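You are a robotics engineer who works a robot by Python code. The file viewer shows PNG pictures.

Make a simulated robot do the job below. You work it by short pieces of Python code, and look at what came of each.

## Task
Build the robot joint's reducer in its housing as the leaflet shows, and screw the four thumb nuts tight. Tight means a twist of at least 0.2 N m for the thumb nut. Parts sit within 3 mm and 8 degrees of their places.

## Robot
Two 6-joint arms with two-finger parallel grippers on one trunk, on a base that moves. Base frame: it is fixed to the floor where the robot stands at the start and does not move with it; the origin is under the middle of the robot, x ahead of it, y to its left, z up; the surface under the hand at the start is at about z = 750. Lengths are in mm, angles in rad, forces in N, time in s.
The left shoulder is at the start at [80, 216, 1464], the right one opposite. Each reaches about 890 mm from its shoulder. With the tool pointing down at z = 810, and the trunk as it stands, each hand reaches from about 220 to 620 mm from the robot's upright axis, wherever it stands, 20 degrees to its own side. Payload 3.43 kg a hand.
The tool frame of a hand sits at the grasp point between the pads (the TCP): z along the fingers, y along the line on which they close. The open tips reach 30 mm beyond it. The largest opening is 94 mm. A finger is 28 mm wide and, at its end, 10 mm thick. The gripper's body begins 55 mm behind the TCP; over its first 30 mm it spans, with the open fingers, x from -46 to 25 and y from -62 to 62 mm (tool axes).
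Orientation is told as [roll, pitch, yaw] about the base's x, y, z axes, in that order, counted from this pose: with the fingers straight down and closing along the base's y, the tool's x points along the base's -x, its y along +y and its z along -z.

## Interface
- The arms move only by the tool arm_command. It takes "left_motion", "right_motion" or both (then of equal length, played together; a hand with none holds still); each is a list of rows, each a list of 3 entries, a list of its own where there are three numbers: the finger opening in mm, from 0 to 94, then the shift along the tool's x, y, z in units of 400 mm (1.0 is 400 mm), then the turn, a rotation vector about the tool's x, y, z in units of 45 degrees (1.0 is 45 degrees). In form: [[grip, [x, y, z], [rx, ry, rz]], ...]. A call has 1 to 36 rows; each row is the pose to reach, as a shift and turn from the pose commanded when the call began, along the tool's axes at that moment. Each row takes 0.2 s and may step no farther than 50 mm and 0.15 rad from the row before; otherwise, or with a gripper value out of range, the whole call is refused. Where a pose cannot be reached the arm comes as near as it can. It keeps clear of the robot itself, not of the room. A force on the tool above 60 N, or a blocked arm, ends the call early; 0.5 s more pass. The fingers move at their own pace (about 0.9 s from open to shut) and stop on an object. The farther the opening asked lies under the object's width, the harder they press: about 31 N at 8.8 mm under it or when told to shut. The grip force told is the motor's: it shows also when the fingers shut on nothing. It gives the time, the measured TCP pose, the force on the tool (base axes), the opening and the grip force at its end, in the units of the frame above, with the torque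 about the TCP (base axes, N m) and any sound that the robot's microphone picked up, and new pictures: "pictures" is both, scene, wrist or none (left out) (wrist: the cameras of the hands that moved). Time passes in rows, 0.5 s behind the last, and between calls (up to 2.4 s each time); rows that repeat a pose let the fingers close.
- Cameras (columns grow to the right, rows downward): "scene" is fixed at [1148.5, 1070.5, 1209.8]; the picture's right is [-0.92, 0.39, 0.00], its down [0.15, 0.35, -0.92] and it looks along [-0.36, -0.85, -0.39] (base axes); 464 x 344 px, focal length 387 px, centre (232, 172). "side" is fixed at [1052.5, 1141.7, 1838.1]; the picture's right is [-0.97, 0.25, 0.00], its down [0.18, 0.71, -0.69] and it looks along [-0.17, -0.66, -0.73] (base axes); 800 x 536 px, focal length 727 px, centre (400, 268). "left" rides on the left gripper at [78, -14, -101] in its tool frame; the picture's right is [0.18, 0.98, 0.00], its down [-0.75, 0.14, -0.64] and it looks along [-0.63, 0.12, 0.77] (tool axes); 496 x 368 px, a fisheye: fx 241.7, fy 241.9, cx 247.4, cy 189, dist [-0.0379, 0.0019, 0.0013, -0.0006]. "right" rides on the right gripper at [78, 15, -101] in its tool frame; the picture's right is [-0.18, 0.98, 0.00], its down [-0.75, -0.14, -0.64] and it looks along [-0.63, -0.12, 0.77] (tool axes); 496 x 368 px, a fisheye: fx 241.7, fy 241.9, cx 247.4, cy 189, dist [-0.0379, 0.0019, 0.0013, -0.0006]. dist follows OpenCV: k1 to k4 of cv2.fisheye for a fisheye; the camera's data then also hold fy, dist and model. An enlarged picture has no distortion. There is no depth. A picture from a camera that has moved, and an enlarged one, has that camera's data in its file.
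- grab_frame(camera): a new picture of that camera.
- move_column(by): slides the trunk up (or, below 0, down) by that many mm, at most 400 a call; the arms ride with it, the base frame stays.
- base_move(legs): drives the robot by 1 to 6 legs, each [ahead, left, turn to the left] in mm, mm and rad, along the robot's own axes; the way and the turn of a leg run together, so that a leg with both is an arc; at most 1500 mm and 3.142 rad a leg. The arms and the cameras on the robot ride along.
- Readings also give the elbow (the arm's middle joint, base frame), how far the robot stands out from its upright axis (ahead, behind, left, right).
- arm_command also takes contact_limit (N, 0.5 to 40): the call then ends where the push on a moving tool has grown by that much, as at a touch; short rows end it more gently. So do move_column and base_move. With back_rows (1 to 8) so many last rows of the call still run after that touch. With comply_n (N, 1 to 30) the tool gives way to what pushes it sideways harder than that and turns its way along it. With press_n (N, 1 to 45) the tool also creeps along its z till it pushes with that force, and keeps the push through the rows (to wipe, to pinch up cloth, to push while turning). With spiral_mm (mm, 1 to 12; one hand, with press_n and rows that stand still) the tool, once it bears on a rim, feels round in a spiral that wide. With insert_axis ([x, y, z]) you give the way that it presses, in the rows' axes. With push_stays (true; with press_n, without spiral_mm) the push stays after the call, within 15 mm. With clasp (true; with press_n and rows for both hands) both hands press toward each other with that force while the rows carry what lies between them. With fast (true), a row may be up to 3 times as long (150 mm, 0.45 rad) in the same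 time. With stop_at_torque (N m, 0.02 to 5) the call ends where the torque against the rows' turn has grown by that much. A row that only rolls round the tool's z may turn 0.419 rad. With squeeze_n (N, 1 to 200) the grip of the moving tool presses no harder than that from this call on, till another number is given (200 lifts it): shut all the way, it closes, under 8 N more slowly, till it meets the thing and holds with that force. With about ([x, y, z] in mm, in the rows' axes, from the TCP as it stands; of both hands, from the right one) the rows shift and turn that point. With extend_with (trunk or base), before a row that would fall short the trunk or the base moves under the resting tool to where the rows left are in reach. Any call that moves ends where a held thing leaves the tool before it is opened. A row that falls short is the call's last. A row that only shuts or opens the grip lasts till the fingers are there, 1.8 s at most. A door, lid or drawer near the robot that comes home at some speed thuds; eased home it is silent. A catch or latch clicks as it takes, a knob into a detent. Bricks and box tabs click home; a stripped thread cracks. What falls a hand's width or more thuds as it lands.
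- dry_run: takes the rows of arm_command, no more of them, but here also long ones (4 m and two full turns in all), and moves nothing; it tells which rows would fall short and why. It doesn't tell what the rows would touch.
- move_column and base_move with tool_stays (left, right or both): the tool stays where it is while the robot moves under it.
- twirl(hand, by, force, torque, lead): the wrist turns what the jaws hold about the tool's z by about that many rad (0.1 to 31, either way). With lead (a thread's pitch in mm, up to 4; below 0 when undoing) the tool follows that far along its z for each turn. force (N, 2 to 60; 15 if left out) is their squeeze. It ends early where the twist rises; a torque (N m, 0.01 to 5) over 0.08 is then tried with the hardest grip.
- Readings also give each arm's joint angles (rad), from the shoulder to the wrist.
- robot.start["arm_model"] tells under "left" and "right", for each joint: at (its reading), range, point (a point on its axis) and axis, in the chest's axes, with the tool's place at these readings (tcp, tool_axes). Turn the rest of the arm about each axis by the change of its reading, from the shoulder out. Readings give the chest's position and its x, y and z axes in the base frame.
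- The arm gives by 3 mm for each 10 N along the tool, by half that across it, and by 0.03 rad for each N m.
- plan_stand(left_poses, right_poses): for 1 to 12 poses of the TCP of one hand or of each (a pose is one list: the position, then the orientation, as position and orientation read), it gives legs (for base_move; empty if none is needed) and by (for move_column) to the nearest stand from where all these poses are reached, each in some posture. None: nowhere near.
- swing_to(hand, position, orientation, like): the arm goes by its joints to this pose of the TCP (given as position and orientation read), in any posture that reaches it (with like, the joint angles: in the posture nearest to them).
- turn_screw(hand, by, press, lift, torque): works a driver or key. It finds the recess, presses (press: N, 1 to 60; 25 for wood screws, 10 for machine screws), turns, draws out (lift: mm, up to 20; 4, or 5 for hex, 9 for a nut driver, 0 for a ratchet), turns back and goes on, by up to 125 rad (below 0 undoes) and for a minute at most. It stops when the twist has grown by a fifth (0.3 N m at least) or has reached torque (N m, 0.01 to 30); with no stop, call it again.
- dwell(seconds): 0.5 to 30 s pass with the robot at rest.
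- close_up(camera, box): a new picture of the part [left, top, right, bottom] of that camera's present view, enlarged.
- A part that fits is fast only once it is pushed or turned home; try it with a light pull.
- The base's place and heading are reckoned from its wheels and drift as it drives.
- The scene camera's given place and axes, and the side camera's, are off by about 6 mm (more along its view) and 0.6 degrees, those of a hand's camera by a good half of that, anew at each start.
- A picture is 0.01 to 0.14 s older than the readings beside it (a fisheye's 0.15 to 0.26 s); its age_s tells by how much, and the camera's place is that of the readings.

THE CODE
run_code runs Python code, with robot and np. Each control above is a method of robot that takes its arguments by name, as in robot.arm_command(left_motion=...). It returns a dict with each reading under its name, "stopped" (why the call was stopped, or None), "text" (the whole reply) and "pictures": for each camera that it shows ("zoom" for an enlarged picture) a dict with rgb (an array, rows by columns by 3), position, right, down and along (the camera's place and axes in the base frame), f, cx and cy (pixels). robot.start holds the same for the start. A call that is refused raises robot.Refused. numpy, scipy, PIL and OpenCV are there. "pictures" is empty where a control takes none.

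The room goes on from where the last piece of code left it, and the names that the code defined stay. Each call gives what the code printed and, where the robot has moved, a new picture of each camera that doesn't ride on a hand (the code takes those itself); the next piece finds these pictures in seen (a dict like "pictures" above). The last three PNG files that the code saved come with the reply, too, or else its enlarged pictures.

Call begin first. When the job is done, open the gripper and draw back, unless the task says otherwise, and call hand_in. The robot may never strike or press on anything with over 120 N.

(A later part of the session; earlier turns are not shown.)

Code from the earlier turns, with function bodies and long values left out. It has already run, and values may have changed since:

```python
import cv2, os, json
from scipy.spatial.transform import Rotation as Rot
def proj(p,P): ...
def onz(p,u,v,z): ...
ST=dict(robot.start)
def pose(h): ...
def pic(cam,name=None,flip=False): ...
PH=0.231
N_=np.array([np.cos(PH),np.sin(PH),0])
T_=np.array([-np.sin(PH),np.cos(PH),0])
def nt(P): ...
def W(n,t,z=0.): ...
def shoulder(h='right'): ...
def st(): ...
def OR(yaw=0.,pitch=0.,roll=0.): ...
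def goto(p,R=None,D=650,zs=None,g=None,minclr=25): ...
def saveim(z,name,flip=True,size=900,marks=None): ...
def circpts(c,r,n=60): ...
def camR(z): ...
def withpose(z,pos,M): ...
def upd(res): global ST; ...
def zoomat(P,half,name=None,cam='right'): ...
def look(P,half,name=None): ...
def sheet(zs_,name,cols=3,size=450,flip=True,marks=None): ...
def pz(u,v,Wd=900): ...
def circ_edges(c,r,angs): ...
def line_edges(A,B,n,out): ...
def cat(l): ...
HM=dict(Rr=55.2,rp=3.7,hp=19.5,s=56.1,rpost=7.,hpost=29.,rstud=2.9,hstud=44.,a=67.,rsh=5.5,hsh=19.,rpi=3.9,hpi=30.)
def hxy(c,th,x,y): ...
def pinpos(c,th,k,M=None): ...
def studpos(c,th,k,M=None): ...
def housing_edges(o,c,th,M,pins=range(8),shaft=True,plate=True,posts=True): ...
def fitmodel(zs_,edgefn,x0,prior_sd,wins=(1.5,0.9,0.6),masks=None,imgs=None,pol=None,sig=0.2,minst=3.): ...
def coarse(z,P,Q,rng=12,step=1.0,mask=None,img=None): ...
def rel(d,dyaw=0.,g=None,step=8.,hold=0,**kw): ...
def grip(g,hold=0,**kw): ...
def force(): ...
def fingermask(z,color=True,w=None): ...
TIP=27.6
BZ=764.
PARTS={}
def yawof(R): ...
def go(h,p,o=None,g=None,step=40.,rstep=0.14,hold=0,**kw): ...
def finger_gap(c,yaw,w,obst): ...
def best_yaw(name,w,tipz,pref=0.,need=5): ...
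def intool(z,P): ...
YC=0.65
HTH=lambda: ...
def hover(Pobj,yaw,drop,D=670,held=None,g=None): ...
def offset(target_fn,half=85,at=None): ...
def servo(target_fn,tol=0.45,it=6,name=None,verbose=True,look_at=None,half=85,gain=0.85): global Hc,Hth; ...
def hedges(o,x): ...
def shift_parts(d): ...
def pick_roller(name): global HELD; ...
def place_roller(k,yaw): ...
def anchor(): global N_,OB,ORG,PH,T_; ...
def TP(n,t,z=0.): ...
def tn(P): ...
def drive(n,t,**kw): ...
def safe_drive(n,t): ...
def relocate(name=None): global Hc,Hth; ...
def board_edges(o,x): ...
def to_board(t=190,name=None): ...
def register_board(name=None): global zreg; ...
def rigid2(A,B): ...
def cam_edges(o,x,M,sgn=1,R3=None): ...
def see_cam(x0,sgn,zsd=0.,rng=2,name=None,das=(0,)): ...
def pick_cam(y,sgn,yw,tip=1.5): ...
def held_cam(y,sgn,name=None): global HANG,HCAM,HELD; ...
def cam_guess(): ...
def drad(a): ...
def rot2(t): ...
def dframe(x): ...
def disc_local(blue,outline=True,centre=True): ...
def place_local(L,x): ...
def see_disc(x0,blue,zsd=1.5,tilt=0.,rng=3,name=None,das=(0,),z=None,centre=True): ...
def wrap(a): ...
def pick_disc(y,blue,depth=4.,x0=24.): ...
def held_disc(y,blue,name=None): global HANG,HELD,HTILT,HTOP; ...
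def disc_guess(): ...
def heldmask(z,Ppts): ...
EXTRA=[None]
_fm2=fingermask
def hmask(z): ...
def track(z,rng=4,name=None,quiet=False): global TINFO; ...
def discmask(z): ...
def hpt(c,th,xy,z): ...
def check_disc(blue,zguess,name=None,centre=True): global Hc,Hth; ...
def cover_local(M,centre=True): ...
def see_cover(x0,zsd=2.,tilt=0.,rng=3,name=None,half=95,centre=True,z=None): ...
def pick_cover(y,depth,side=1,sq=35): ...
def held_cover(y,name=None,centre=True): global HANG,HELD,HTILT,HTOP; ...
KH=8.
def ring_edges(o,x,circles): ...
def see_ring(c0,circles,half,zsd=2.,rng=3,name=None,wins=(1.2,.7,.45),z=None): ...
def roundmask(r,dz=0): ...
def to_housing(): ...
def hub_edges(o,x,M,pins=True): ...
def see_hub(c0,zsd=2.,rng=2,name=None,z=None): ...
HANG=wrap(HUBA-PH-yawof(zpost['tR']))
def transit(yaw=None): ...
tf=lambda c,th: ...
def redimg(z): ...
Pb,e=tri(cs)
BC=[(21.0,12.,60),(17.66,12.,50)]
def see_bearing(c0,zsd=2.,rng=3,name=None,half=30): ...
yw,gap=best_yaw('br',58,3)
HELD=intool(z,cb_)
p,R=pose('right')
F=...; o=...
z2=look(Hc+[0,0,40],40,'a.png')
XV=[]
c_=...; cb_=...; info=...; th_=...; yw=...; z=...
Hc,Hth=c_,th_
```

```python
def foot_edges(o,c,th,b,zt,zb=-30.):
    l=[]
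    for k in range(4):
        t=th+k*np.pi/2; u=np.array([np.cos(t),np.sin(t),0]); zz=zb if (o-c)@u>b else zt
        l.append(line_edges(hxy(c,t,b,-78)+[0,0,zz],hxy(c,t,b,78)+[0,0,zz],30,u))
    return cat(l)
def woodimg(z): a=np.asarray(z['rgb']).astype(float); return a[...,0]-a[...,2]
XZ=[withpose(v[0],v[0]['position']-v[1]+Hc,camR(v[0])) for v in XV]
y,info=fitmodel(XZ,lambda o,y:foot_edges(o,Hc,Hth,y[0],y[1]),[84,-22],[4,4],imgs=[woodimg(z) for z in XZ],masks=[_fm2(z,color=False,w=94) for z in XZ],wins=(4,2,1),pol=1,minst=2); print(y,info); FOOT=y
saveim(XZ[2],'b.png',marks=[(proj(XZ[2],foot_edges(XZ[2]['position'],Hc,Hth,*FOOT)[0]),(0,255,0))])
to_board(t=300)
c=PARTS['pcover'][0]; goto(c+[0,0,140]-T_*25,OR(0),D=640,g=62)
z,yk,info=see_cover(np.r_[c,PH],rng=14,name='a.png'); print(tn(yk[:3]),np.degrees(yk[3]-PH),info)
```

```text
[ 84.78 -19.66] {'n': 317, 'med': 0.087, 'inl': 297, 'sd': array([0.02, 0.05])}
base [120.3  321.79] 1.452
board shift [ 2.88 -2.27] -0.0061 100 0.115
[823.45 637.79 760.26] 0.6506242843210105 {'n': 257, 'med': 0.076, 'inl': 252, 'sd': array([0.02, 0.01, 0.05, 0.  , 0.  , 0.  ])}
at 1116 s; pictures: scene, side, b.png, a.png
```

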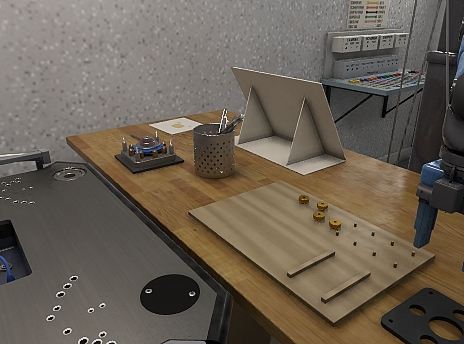

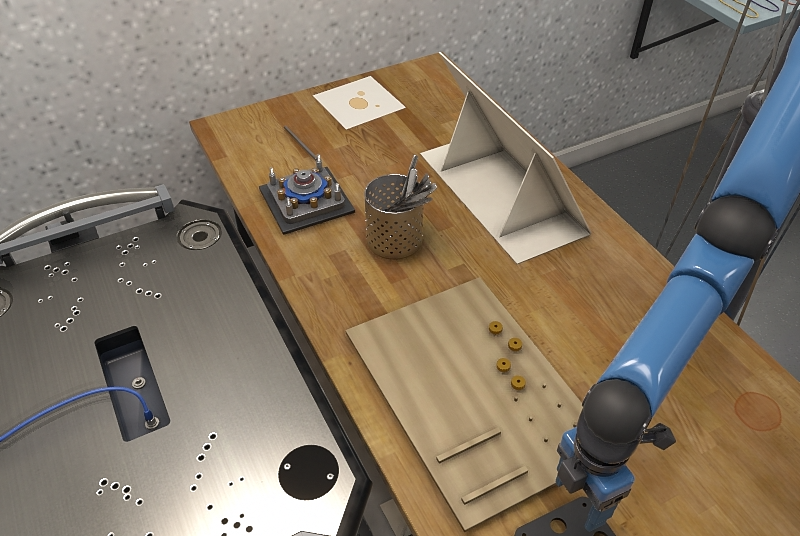

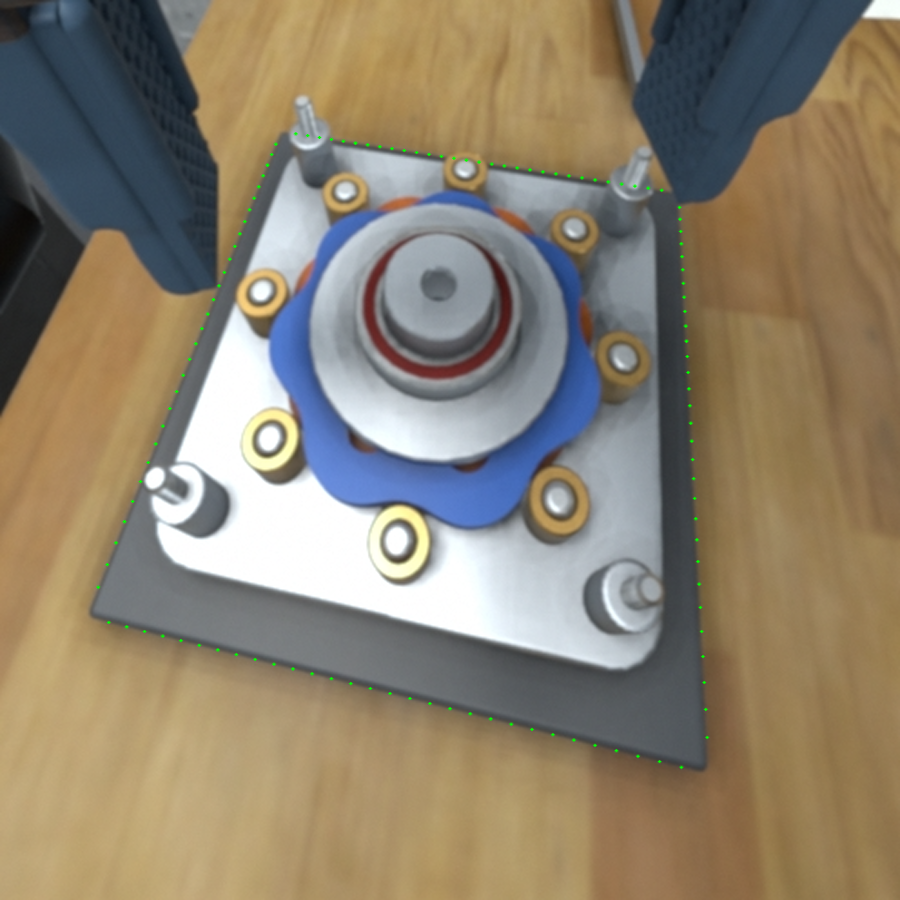

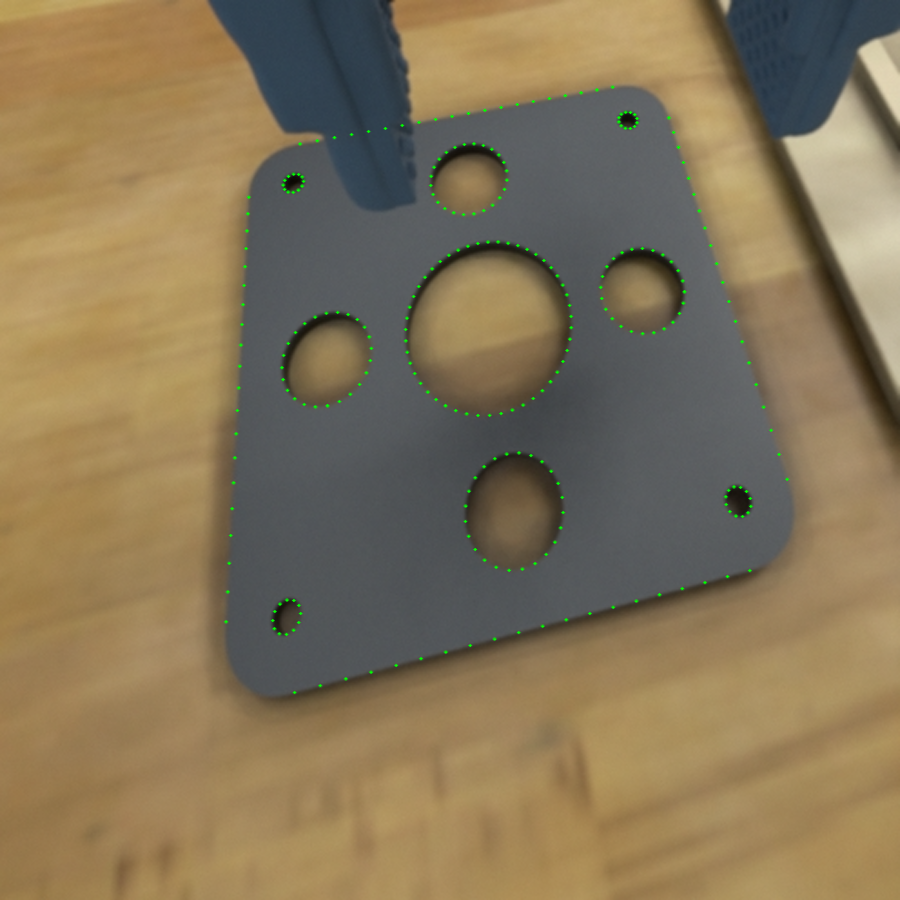

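```python
print('board edge',tn(onz(z,*pz(797,160),764)),tn(onz(z,*pz(897,355),764)))
def pick_cover(y,depth,side=1,sq=200):
    yw=wrap(y[3]-PH); R=OR(yw); goto(y[:3]-R@[0,YC+side*44.75,TIP+25],R,D=640,g=58)
    for h in (8,-depth,-depth,-depth):
        z,y,info=see_cover(y,half=75); dy=wrap(y[3]-PH-yawof(z['tR'])); R=Rot.from_rotvec([0,0,dy]).as_matrix()@z['tR']
        d=y[:3]-R@[0,YC+side*44.75,TIP+h]-z['tp']; print('  d',nt(d),round(np.degrees(dy),2),info['inl'])
        if h<0 and np.hypot(*d[:2])<0.8 and abs(d[2])<0.35 and abs(dy)<0.01: break
        r_=rel(d,dyaw=dy,step=2.5,contact_limit=4); assert not r_['stopped']
    F0=force(); grip(0,squeeze_n=sq); print('  width',ST['right_width'],ST['right_grasp_force'],force()-F0)
    rel([0,0,5],step=1.); print('  load',force()-F0,ST['right_wrist_torque'])
    return y+[0,0,5,0,0,0]
def held_cover(y,name=None,centre=True):
    global HELD,HANG,HTOP,HTILT
    z,y,info=see_cover(y,tilt=.1,zsd=4,name=name,centre=centre,half=72); c,Rm=dframe(y)
    HTOP=intool(z,c); HELD=intool(z,c-KH*Rm[:,2]); HANG=wrap(y[3]-PH-yawof(z['tR'])); HTILT=z['tR'].T@Rm[:,2]
    print('  cover top in tool',HTOP,'angle',round(np.degrees(HANG),2),'normal in tool',(HTILT*1000).round(1),info['inl'],info['med'])
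    return z,y
def cover_guess():
    p,R=pose('right'); return np.r_[p+R@HTOP,PH+yawof(R)+HANG]
yk=pick_cover(yk,2.8); z,yk=held_cover(yk)
for d in ([0,0,10],N_*30,-N_*30,T_*25,-T_*25,[0,0,-8]): rel(d,step=40)
upd(robot.dwell(seconds=8)); z,yk=held_cover(cover_guess(),'a.png')
```

```text
board edge [852.94 532.64 764.  ] [791.74 527.48 764.  ]
  d [ -0.35  -0.22 -16.47] 0.0 216
  d [  0.14   0.47 -11.01] 0.0 203
  d [ 0.66 -0.74  0.1 ] 0.01 174
  d [-0.23 -0.22  0.44] 0.0 175
  width 49.5 31.0 [-0.8  0.1 -0.3]
  load [-0.2  0.2 -3. ] [-0.06, -0.02, 0.02]
  cover top in tool [ 0.25 45.48 25.8 ] angle 0.21 normal in tool [    1.8     2.3 -1000. ] 162 0.048
  cover top in tool [ 0.23 45.53 25.86] angle 0.21 normal in tool [    1.7     2.7 -1000. ] 159 0.05
at 1145 s; pictures: scene, side, a.png
```

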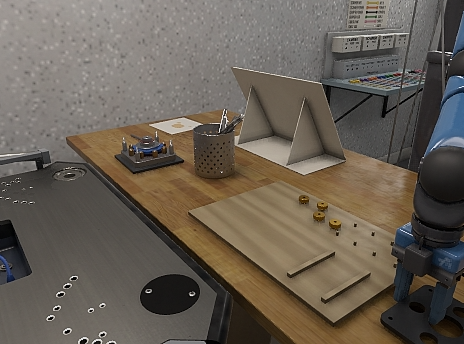

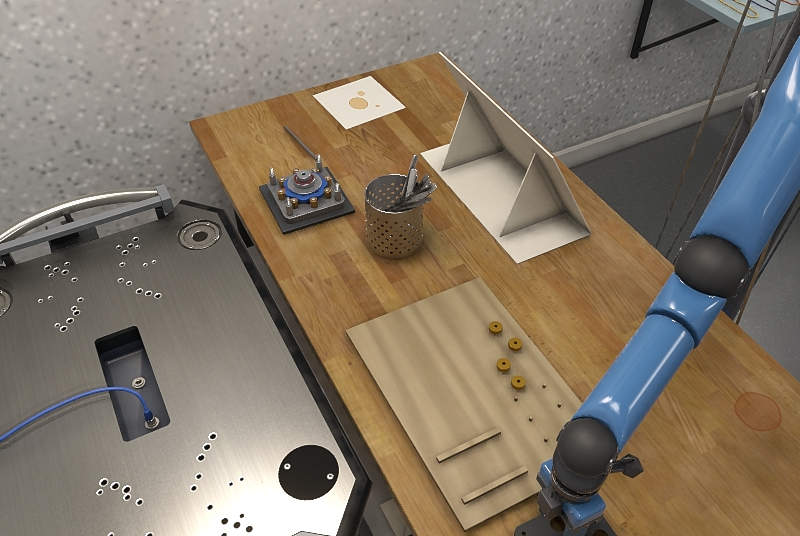

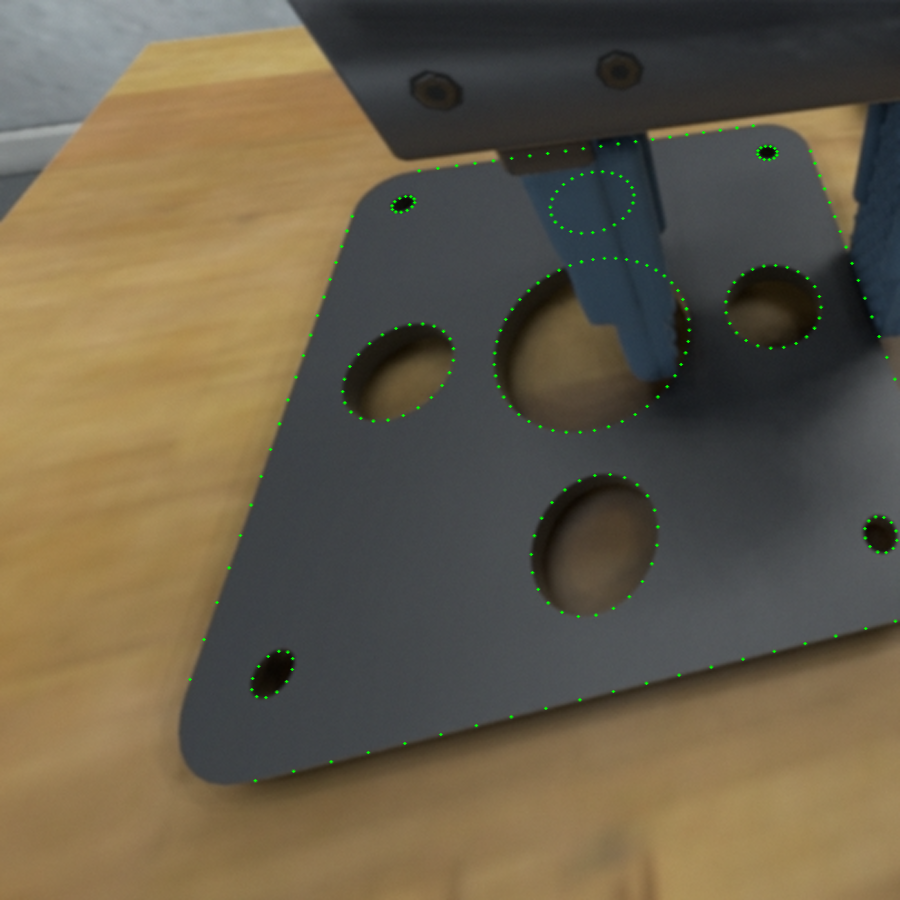

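```python
for half in (75,95,60):
    z,y,info=see_cover(cover_guess(),half=half); print(half,intool(z,y[:3]),info['inl'],info['med'],'top z',y[2])
p,R=pose('right')
z=look(p+R@[0,-25,26],16,'a.png'); z=look(p+R@[8,25,26],20,'b.png')
zoomat(p+W(-20,-45,-25),70,'c.png',cam='scene');
```

```text
75 [ 0.19 45.39 25.96] 156 0.092 top z 764.7247807084135
95 [ 0.32 45.27 26.22] 139 0.094 top z 764.4709566750189
60 [ 0.1  45.52 25.96] 132 0.091 top z 764.7246346267236
at 1145 s; pictures: a.png, b.png, c.png
```

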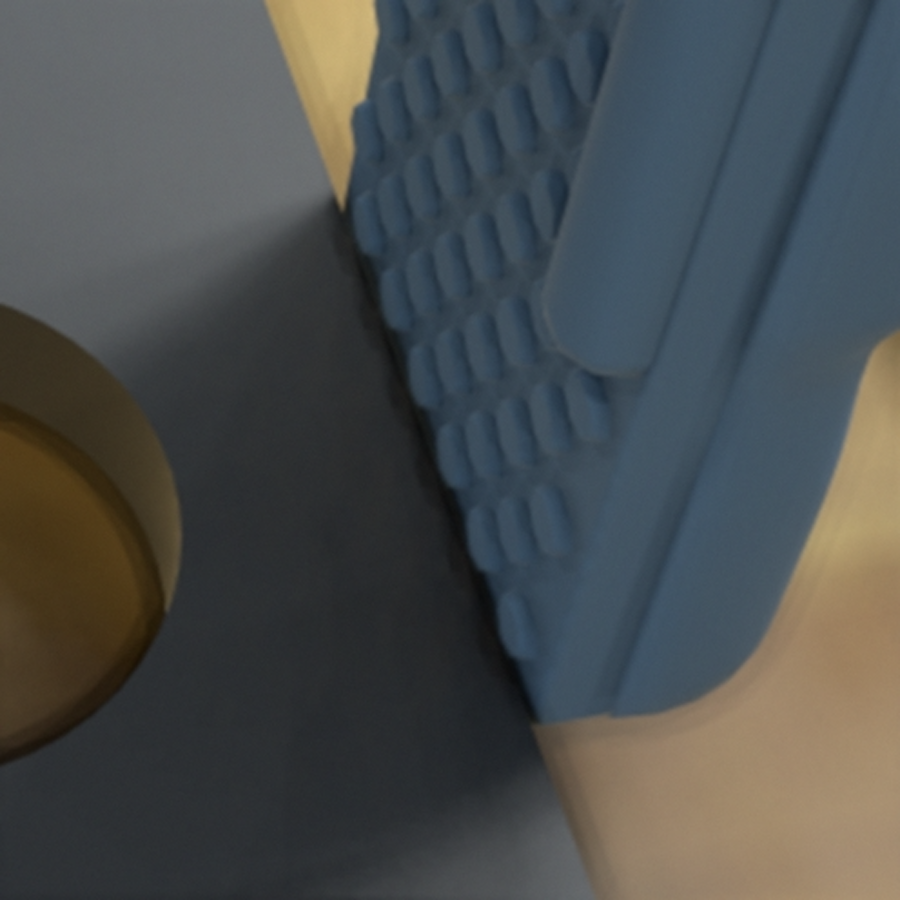

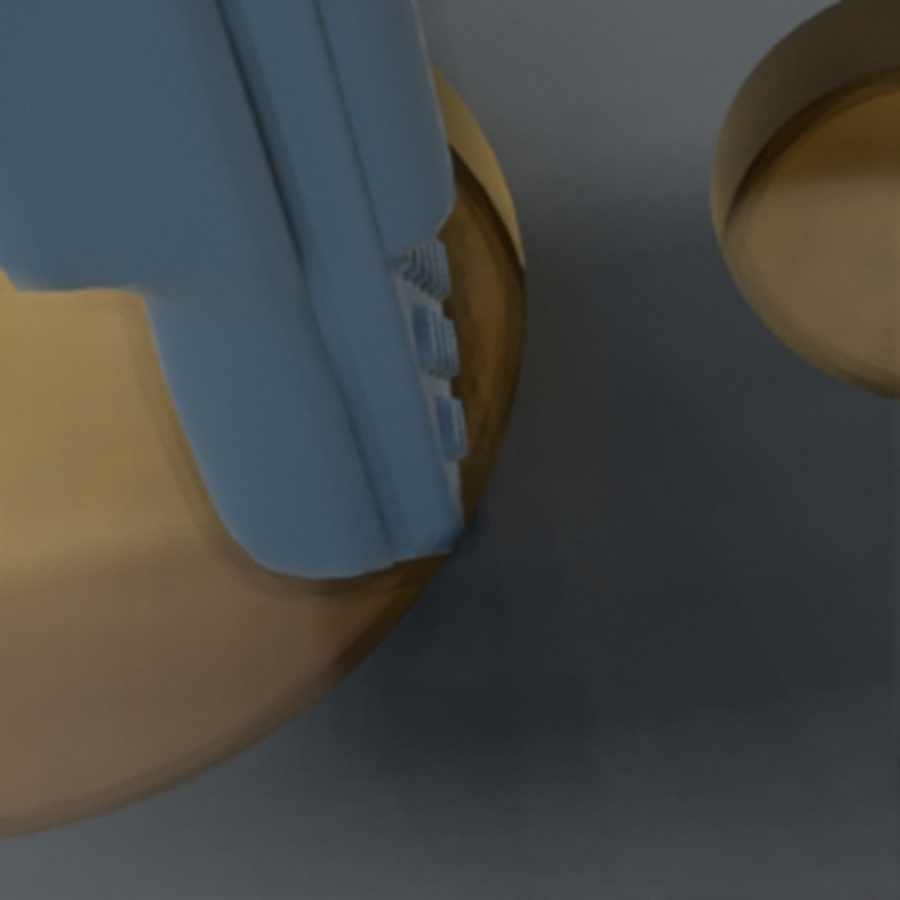

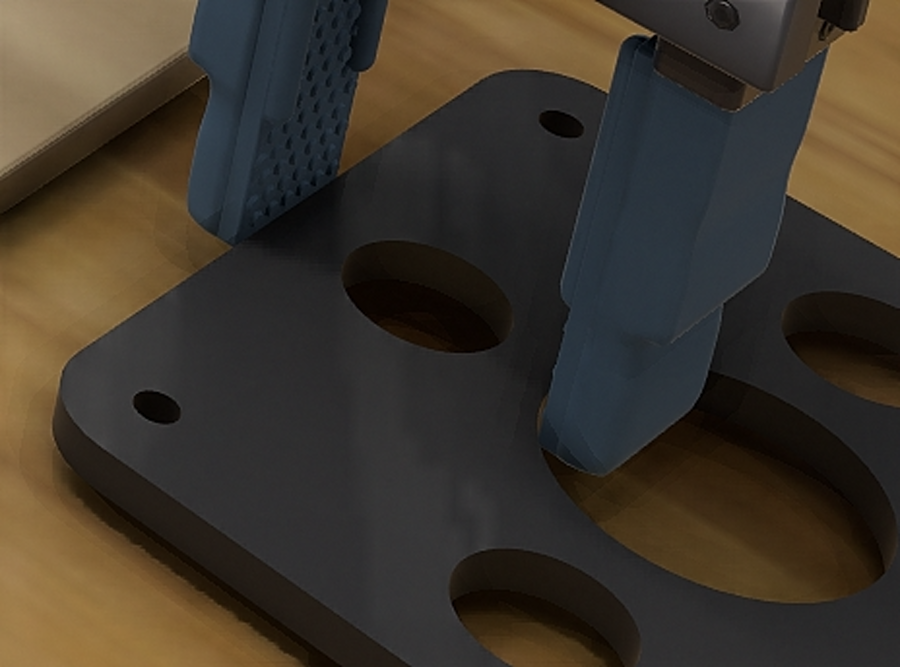

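```python
rel([0,0,-9],step=0.5,contact_limit=3.5); grip(57)
def meas(tag):
    z,y,info=see_cover(cover_guess(),half=72,tilt=.1,zsd=4); print(tag,intool(z,y[:3]),(y[4:]*1000).round(1),'top z',round(y[2],2),np.array(ST['right_contact_force'])); return z,y
for i in range(3):
    z,y=meas('open'); d=y[:3]-z['tR']@[0,YC+44.75,TIP-4.0]-z['tp']
    if abs(d[2])<0.35 and np.hypot(*d[:2])<0.8: break
    rel(d,step=1.,contact_limit=4)
meas('ready'); grip(0,hold=3); meas('shut'); rel([0,0,5],step=0.7); meas('lifted')
for d in ([0,0,10],N_*30,-N_*30,T_*25,-T_*25): rel(d,step=40)
z,yk=held_cover(cover_guess())
```

```text
! stopped in row 18 (right hand): the force on the tool changed by as much as was asked; the commanded pose now lies on the row's line, as far along as the tool got
open [ 0.22 45.65 25.67] [1.3 2. ] top z 759.81 [-0.2  0.6  0.6]
open [-0.57 44.88 23.62] [0.9 1. ] top z 759.68 [-0.6  0.4  0.3]
ready [-0.56 44.87 23.6 ] [0.8 1.3] top z 759.7 [-0.6  0.4  0.3]
shut [ 0.33 45.56 23.23] [0.8 1.6] top z 759.68 [ 0.1 -0.1  2.3]
lifted [ 0.36 45.55 23.2 ] [-2.9  1.8] top z 763.28 [ 0.1  0.4 -1.9]
  cover top in tool [ 0.27 45.6  23.27] angle 0.71 normal in tool [    2.3    -1.1 -1000. ] 143 0.049
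at 1160 s; pictures: scene, side, 1405_zoom.png, 1408_zoom.png, 1415_zoom.png
```

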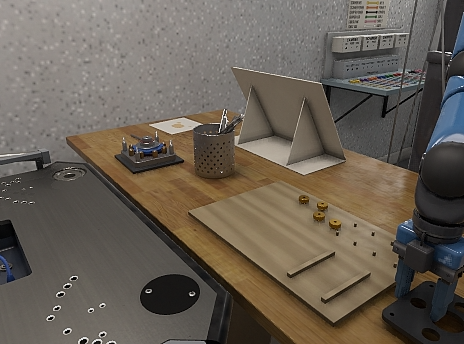

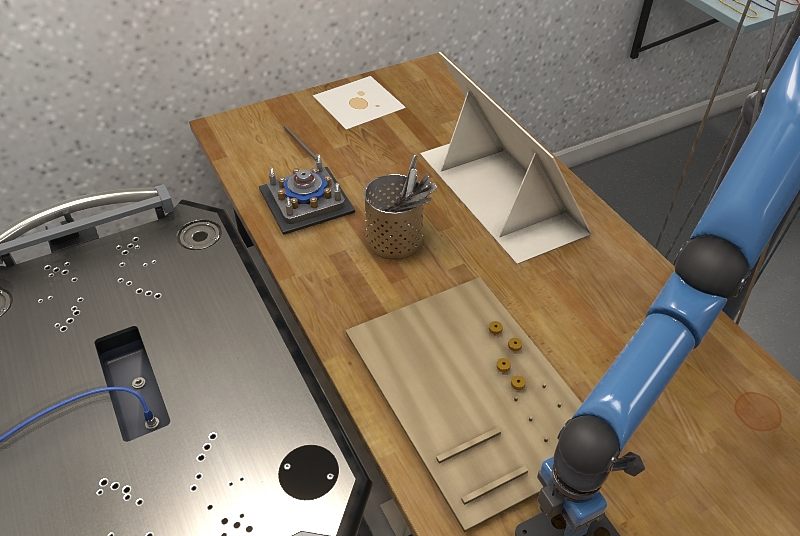

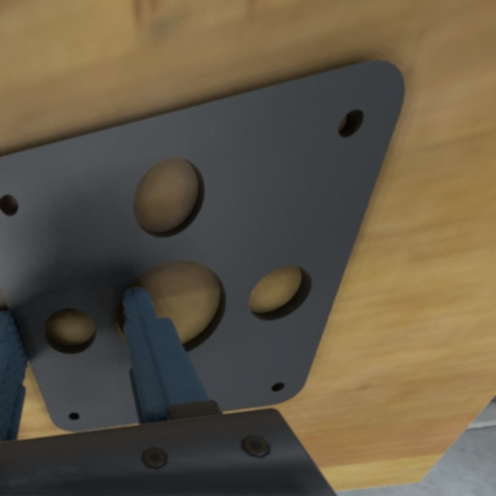

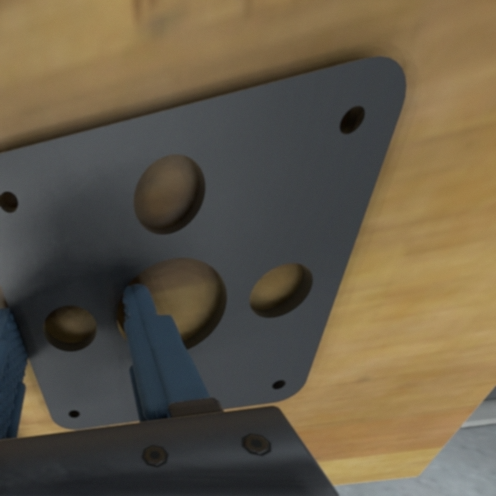

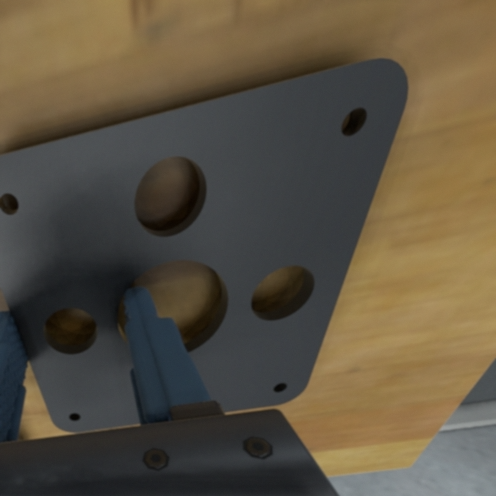

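```python
rel([0,0,40],step=8); del PARTS['pcover']
Sh=nt(shoulder()); p,R=pose('right'); goto(p+[0,0,90],R,zs=1500); go('right',W(Sh[0]+540,Sh[1]-10,1030),OR(0),step=20)
safe_drive(125,-335)
def covermask(z):
    c=z['tp']+z['tR']@HTOP; th=PH+yawof(z['tR'])+HANG; sq=np.array([hxy(c,th,a*70.5,b*70.5) for a,b in((1,1),(1,-1),(-1,-1),(-1,1))])
    def poly(P):
        m=np.zeros(z['rgb'].shape[:2],'uint8'); cv2.fillPoly(m,[np.clip(proj(z,P),-5000,5000).astype('int32')],1); return m>0
    m=poly(sq)|poly(sq-[0,0,8])
    for xy,r in [((0,0),23.7)]+[((46*np.cos(k*np.pi/2),46*np.sin(k*np.pi/2)),12.2) for k in range(4)]:
        P=circpts(hxy(c,th,*xy),r); m&=~(poly(P)&poly(P-[0,0,8]))
    return cv2.dilate(m.astype('uint8'),np.ones((3,3)))>0
def hedges(o,x):
    c,th=x[:3],x[3]; l=[housing_edges(o,c,th,HM,pins=[],shaft=False),foot_edges(o,c,th,*FOOT)]
    a=np.linspace(0,2*np.pi,14,endpoint=False)
    for k in range(8): l.append(circ_edges(pinpos(c,th,k)+[0,0,19.6],7.9,a))
    b=hpt(c,th,[-0.15,0.05],0); a2=np.linspace(0,2*np.pi,40,endpoint=False); d=o-c; a0=np.arctan2(d[1],d[0])
    l+=[circ_edges(b+[0,0,49.5],14.95,a2),circ_edges(b+[0,0,38],21.,a0+np.linspace(-1.6,1.6,24)),circ_edges(b+[0,0,38],17.66,a0+np.linspace(-1.3,1.3,20))]
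    return cat(l)
EXTRA[0]=covermask
z,yk=held_cover(cover_guess())
p,R=pose('right'); go('right',TP(945,-420,1010),OR(0),step=20); st()
old=Hc.copy(); z=look(Hc,110); c_,th_=track(z,rng=20,name='a.png'); print(nt(c_-old)); pic('right','b.png',True);
```

```text
base [ 113.76 -343.54] 1.432
  cover top in tool [ 0.36 45.51 23.23] angle 0.64 normal in tool [    4.1    -1.3 -1000. ] 130 0.073
tcp nt [ 945.91 -421.27 1012.5 ] o [-0.004, -0.004, -0.003] F [ 0.1 -0.3 -2.4] w 49.2 g 30.8 | sh [ 345. -293. 1500.] el [ 641. -356. 1301.] D 675 q [ 1.64  0.9   0.52 -0.   -1.41 -0.2 ] clr 240
housing [ 911.59 -304.92  782.94] 0.26 {'n': 186, 'med': 0.163, 'inl': 123, 'sd': array([0.03, 0.04, 0.12, 0.  ])}
[-0.64 -3.8   0.24]
at 1175 s; pictures: scene, side, a.png, b.png
```

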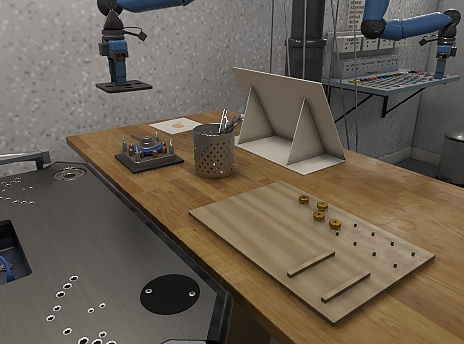

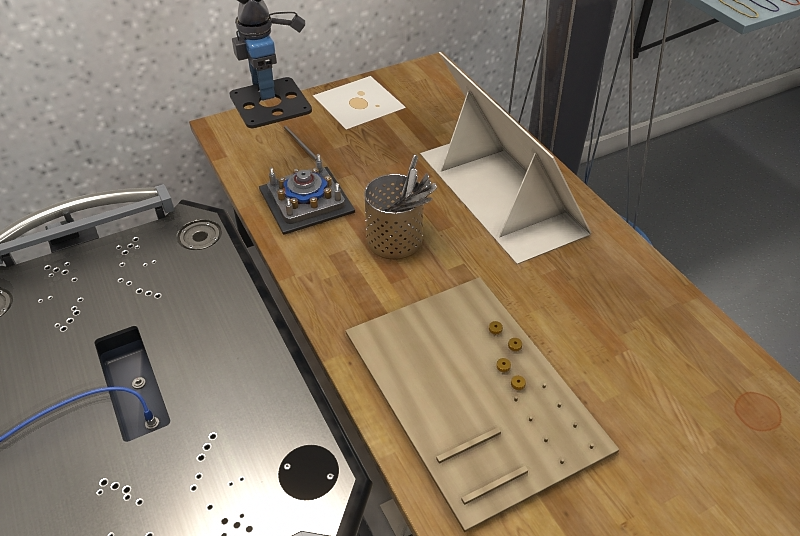

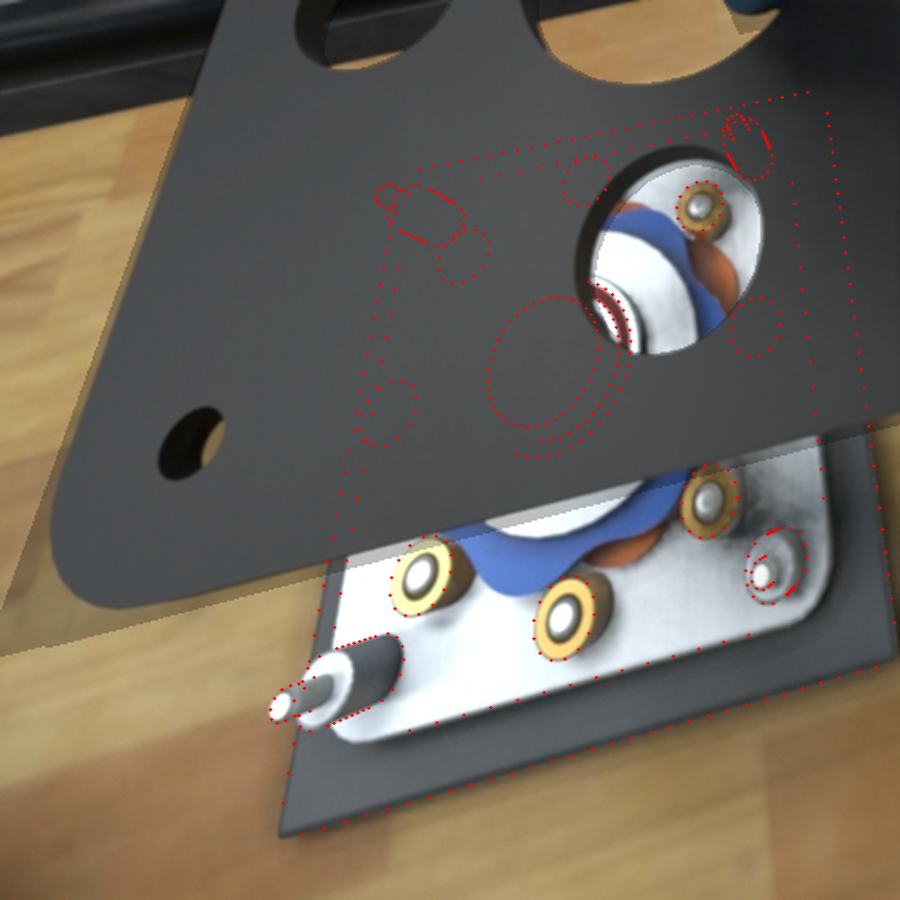

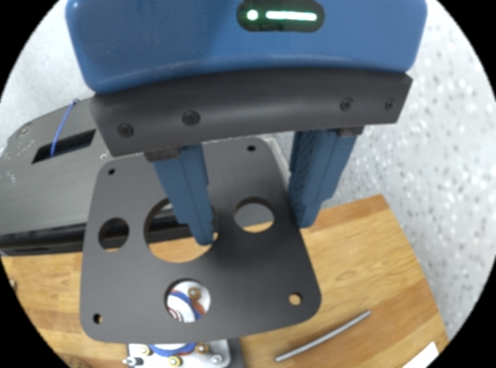

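```python
Hc,Hth=c_,th_; anchor()
print(Hc,np.degrees(Hth),HELD,HTOP,np.degrees(HANG))
```

```text
[963.95  22.33 782.94] 20.14260295675257 [ 0.33 45.52 31.23] [ 0.36 45.51 23.23] 0.6393302951408265
at 1175 s; pictures: none, as the robot has not moved
```

```python
print(tn(pose('right')[0]), tn(Hc), np.degrees(wrap(Hth-PH)))
yaw=wrap(Hth-PH)-HANG
hover(Hc+[0,0,62], yaw, 16)
print(tn(pose('right')[0]), np.degrees(yawof(pose('right')[1])), ST['right_contact_force'])
z=look(Hc+[0,0,40],110); c,th=track(z,rng=3,name='a')
print(nt(c+[0,0,62]-(z['tp']+z['tR']@HELD)))
zoomat(Hc+W(-20,-40,40),130,'b',cam='scene')
```

```text
[ 943.33 -415.52 1012.3 ] [ 912.   -301.    782.94] 0.0
[ 912.   -346.72  874.6 ] -0.3755590247391673 [0.1, -0.1, -2.2]
housing [ 909.76 -303.48  787.07] -0.29 {'n': 46, 'med': 0.166, 'inl': 34, 'sd': array([0.05, 0.09, 0.2 , 0.  ])}
Traceback (most recent call last):
  File "code103", line 5, in <module>
    z=look(Hc+[0,0,40],110); c,th=track(z,rng=3,name='a')
                                  ~~~~~^^^^^^^^^^^^^^^^^^
  File "code69", line 19, in track
    im=np.asarray(z['rgb']).copy(); im[m]=(im[m]*0.75).astype(im.dtype); saveim(dict(z,rgb=im),name,marks=[(proj(z,hedges(z['position'],x)[0]),(255,0,0))])
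                                                                         ~~~~~~^^^^^^^^^^^^^^^^^^^^^^^^^^^^^^^^^^^^^^^^^^^^^^^^^^^^^^^^^^^^^^^^^^^^^^^^^^^^
  File "code28", line 52, in saveim
    Image.fromarray(im[::-1,::-1] if flip else im).save(name)
    ~~~~~~~~~~~~~~~~~~~~~~~~~~~~~~~~~~~~~~~~~~~~~~~~~~~^^^^^^
ValueError: unknown file extension:
at 1178 s; pictures: scene, side, 1432_zoom.png
```

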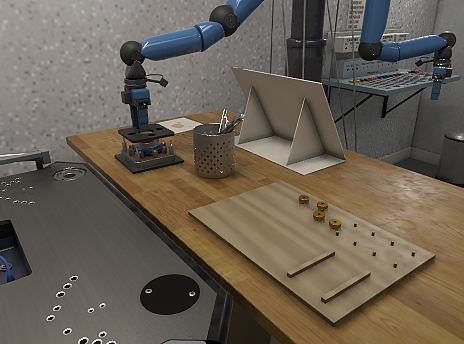

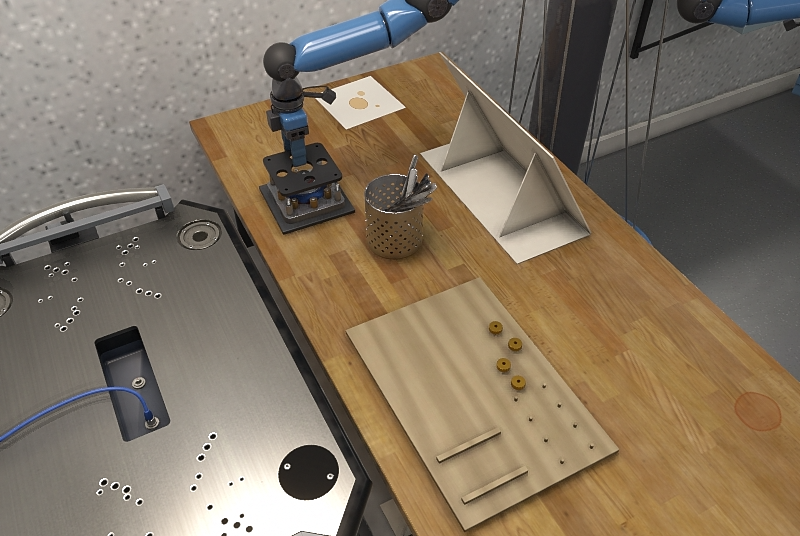

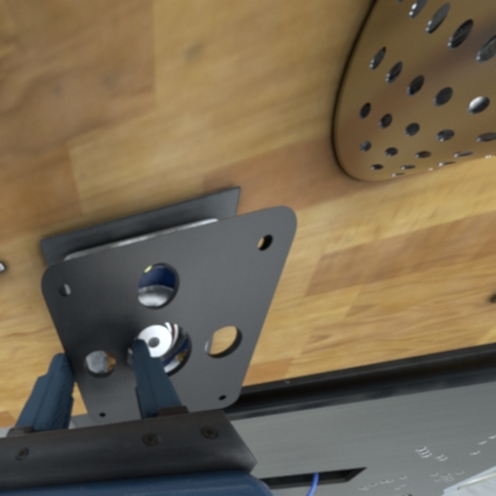

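```python
z=look(Hc+[0,0,45],80)
m=hmask(z); P=hedges(z['position'],np.r_[Hc,Hth])[0]
pp=proj(z,P); ii=np.clip(pp.round().astype(int),0,495); vis=~m[ii[:,1],ii[:,0]]
saveim(z,'a.png',marks=[(pp[vis],(255,0,0))])
saveim(z,'b.png')
print(nt(Hc+[0,0,62]-(z['tp']+z['tR']@HELD)))
print(HM)
```

```text
[-0.43  0.6   1.41]
{'Rr': 55.0, 'rp': 3.903862248896645, 'hp': 20.180676287713457, 's': 56.002778270724555, 'rpost': 6.901036909934976, 'hpost': 26.342835074534506, 'rstud': 2.868577707905065, 'hstud': 43.69918988837243, 'a': 69.45215992347397, 'rsh': 5.95, 'hsh': 20.5, 'rpi': 3.8630379233715373, 'hpi': 30.889503938273343}
at 1178 s; pictures: a.png, b.png
```

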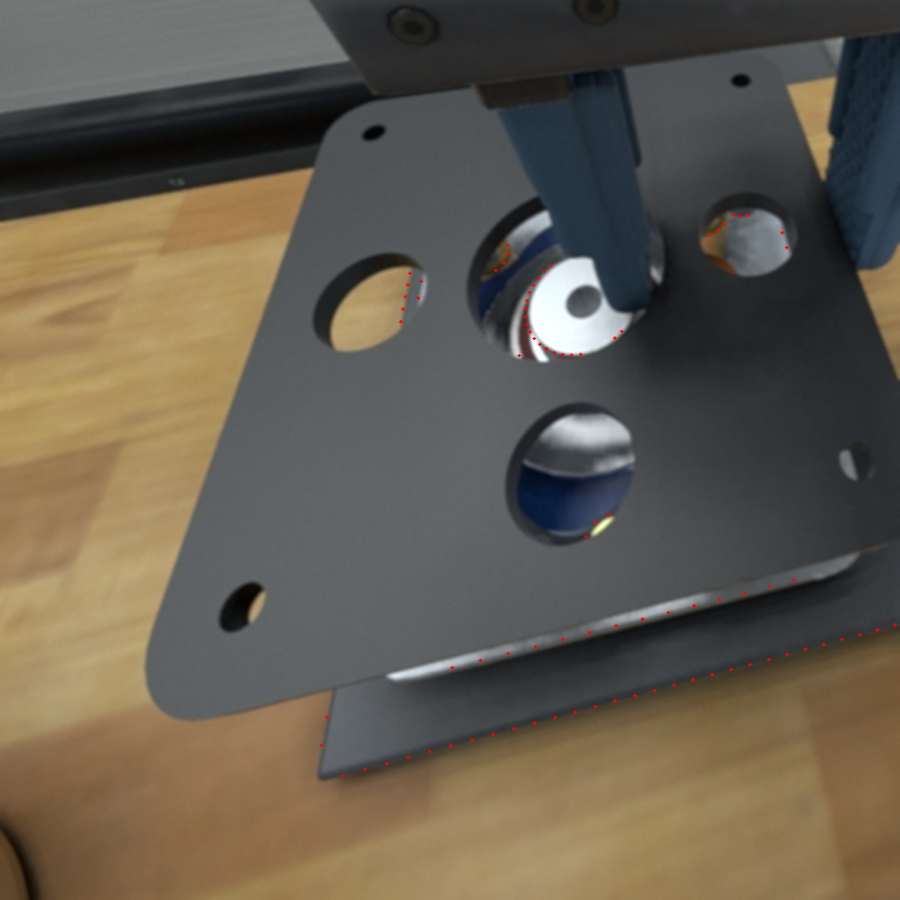

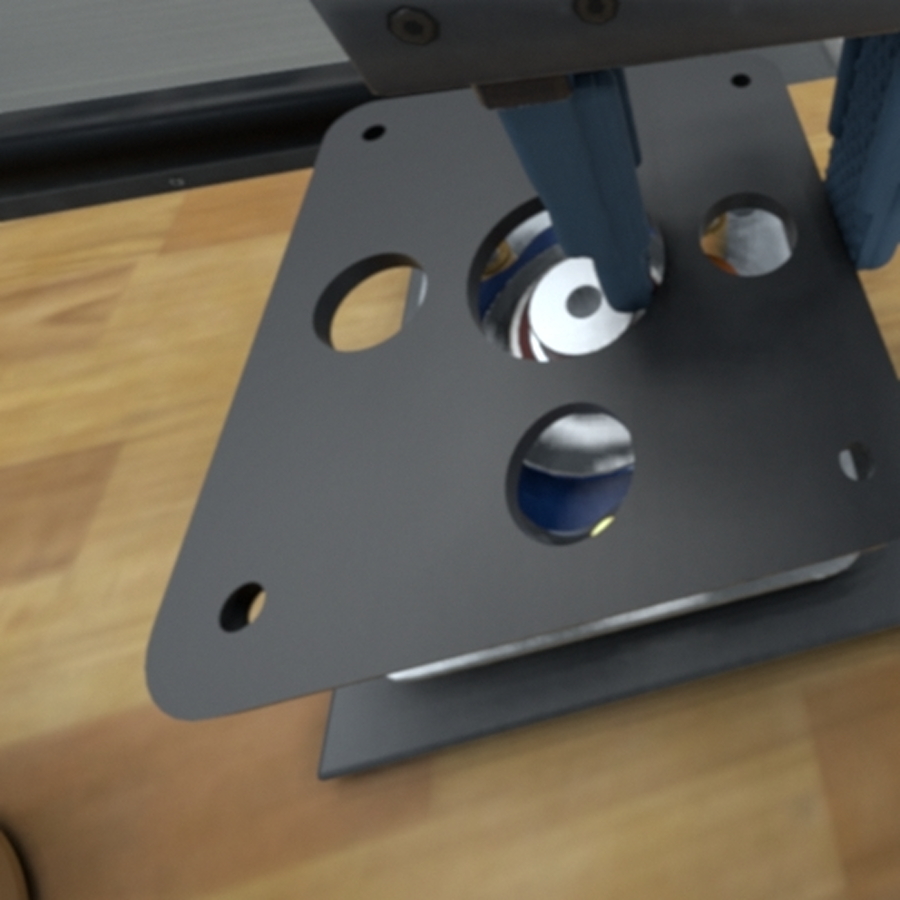

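```python
def track2(z,zsd=.5,name=None):
    m=hmask(z); x=np.r_[Hc,Hth]
    x,info=fitmodel(z,hedges,x,[2,2,zsd,0.02],masks=[m],wins=(1.5,1.0,0.7,0.6))
    if name:
        pp=proj(z,hedges(z['position'],x)[0]); ii=np.clip(pp.round().astype(int),0,495); vis=~m[ii[:,1],ii[:,0]]; saveim(z,name,marks=[(pp[vis],(255,0,0))])
    return x[:3],x[3],info
def cov_off(half=75,name=None,zsd=.5):
    z=look(Hc+W(-25,0,40),half); c,th,info=track2(z,zsd,name)
    d=nt(c-(z['tp']+z['tR']@HELD)); da=wrap(th-(PH+yawof(z['tR'])+HANG))
    print('  off',d.round(2),'dyaw',round(np.degrees(da),2),'housing',tn(c),info['n'],info['inl'],info['med'],info['sd'])
    return d,da,c,th,z
z,y=held_cover(cover_guess(),'b.png')
for i in range(2): cov_off(name='a.png')
```

```text
cover top in tool [ 0.3  45.49 23.31] angle 0.64 normal in tool [    2.    -2. -1000.] 133 0.093
  off [ -0.55  -0.38 -60.84] dyaw -0.22 housing [ 911.91 -302.    782.61] 51 41 0.077 [0.04 0.07 0.16 0.  ]
  off [ -0.55  -0.39 -60.82] dyaw -0.22 housing [ 911.92 -302.01  782.62] 52 40 0.087 [0.04 0.07 0.16 0.  ]
at 1178 s; pictures: b.png, a.png
```

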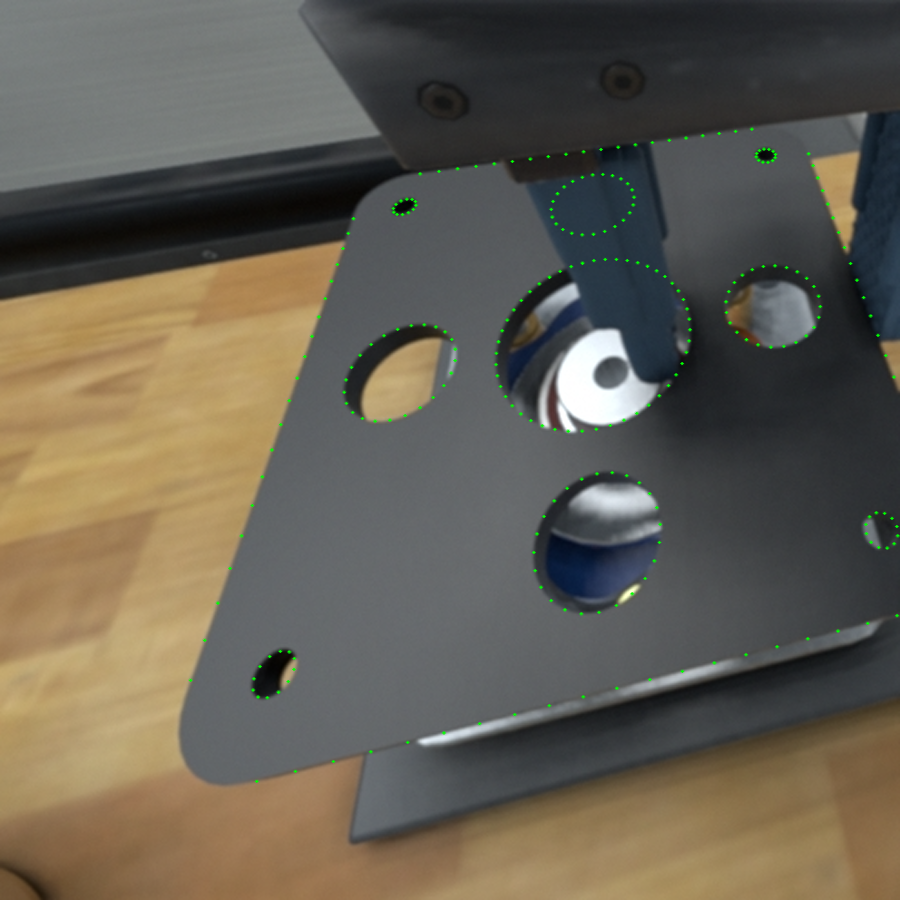

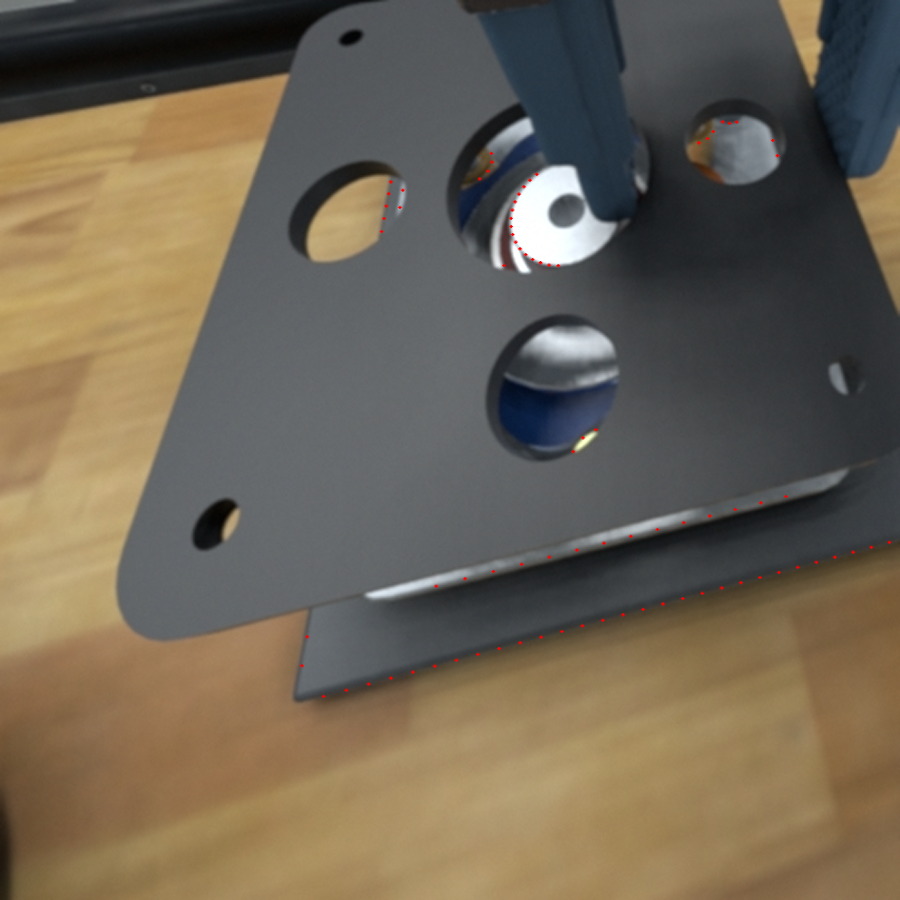

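```python
d,da,c,th,z=cov_off(); Hc,Hth=c,th
rel(W(d[0],d[1],d[2]+50.5),dyaw=da,step=2,contact_limit=4); print(ST.get('stopped'),force())
d,da,c,th,z=cov_off(name='a.png'); Hc,Hth=c,th
s=studpos(Hc,Hth,2)+[0,0,47]; z=look(s,14); saveim(z,'b.png',marks=[(proj(z,circpts(studpos(Hc,Hth,2)+[0,0,45],2.)),(255,0,0))])
```

```text
off [ -0.55  -0.4  -60.81] dyaw -0.2 housing [ 911.91 -302.02  782.64] 51 40 0.067 [0.04 0.07 0.16 0.  ]
None [ 0.1 -0.3 -1.3]
  off [ -0.04   0.56 -49.73] dyaw -0.26 housing [ 912.01 -301.54  782.88] 63 48 0.109 [0.03 0.07 0.12 0.  ]
at 1180 s; pictures: scene, side, a.png, b.png
```

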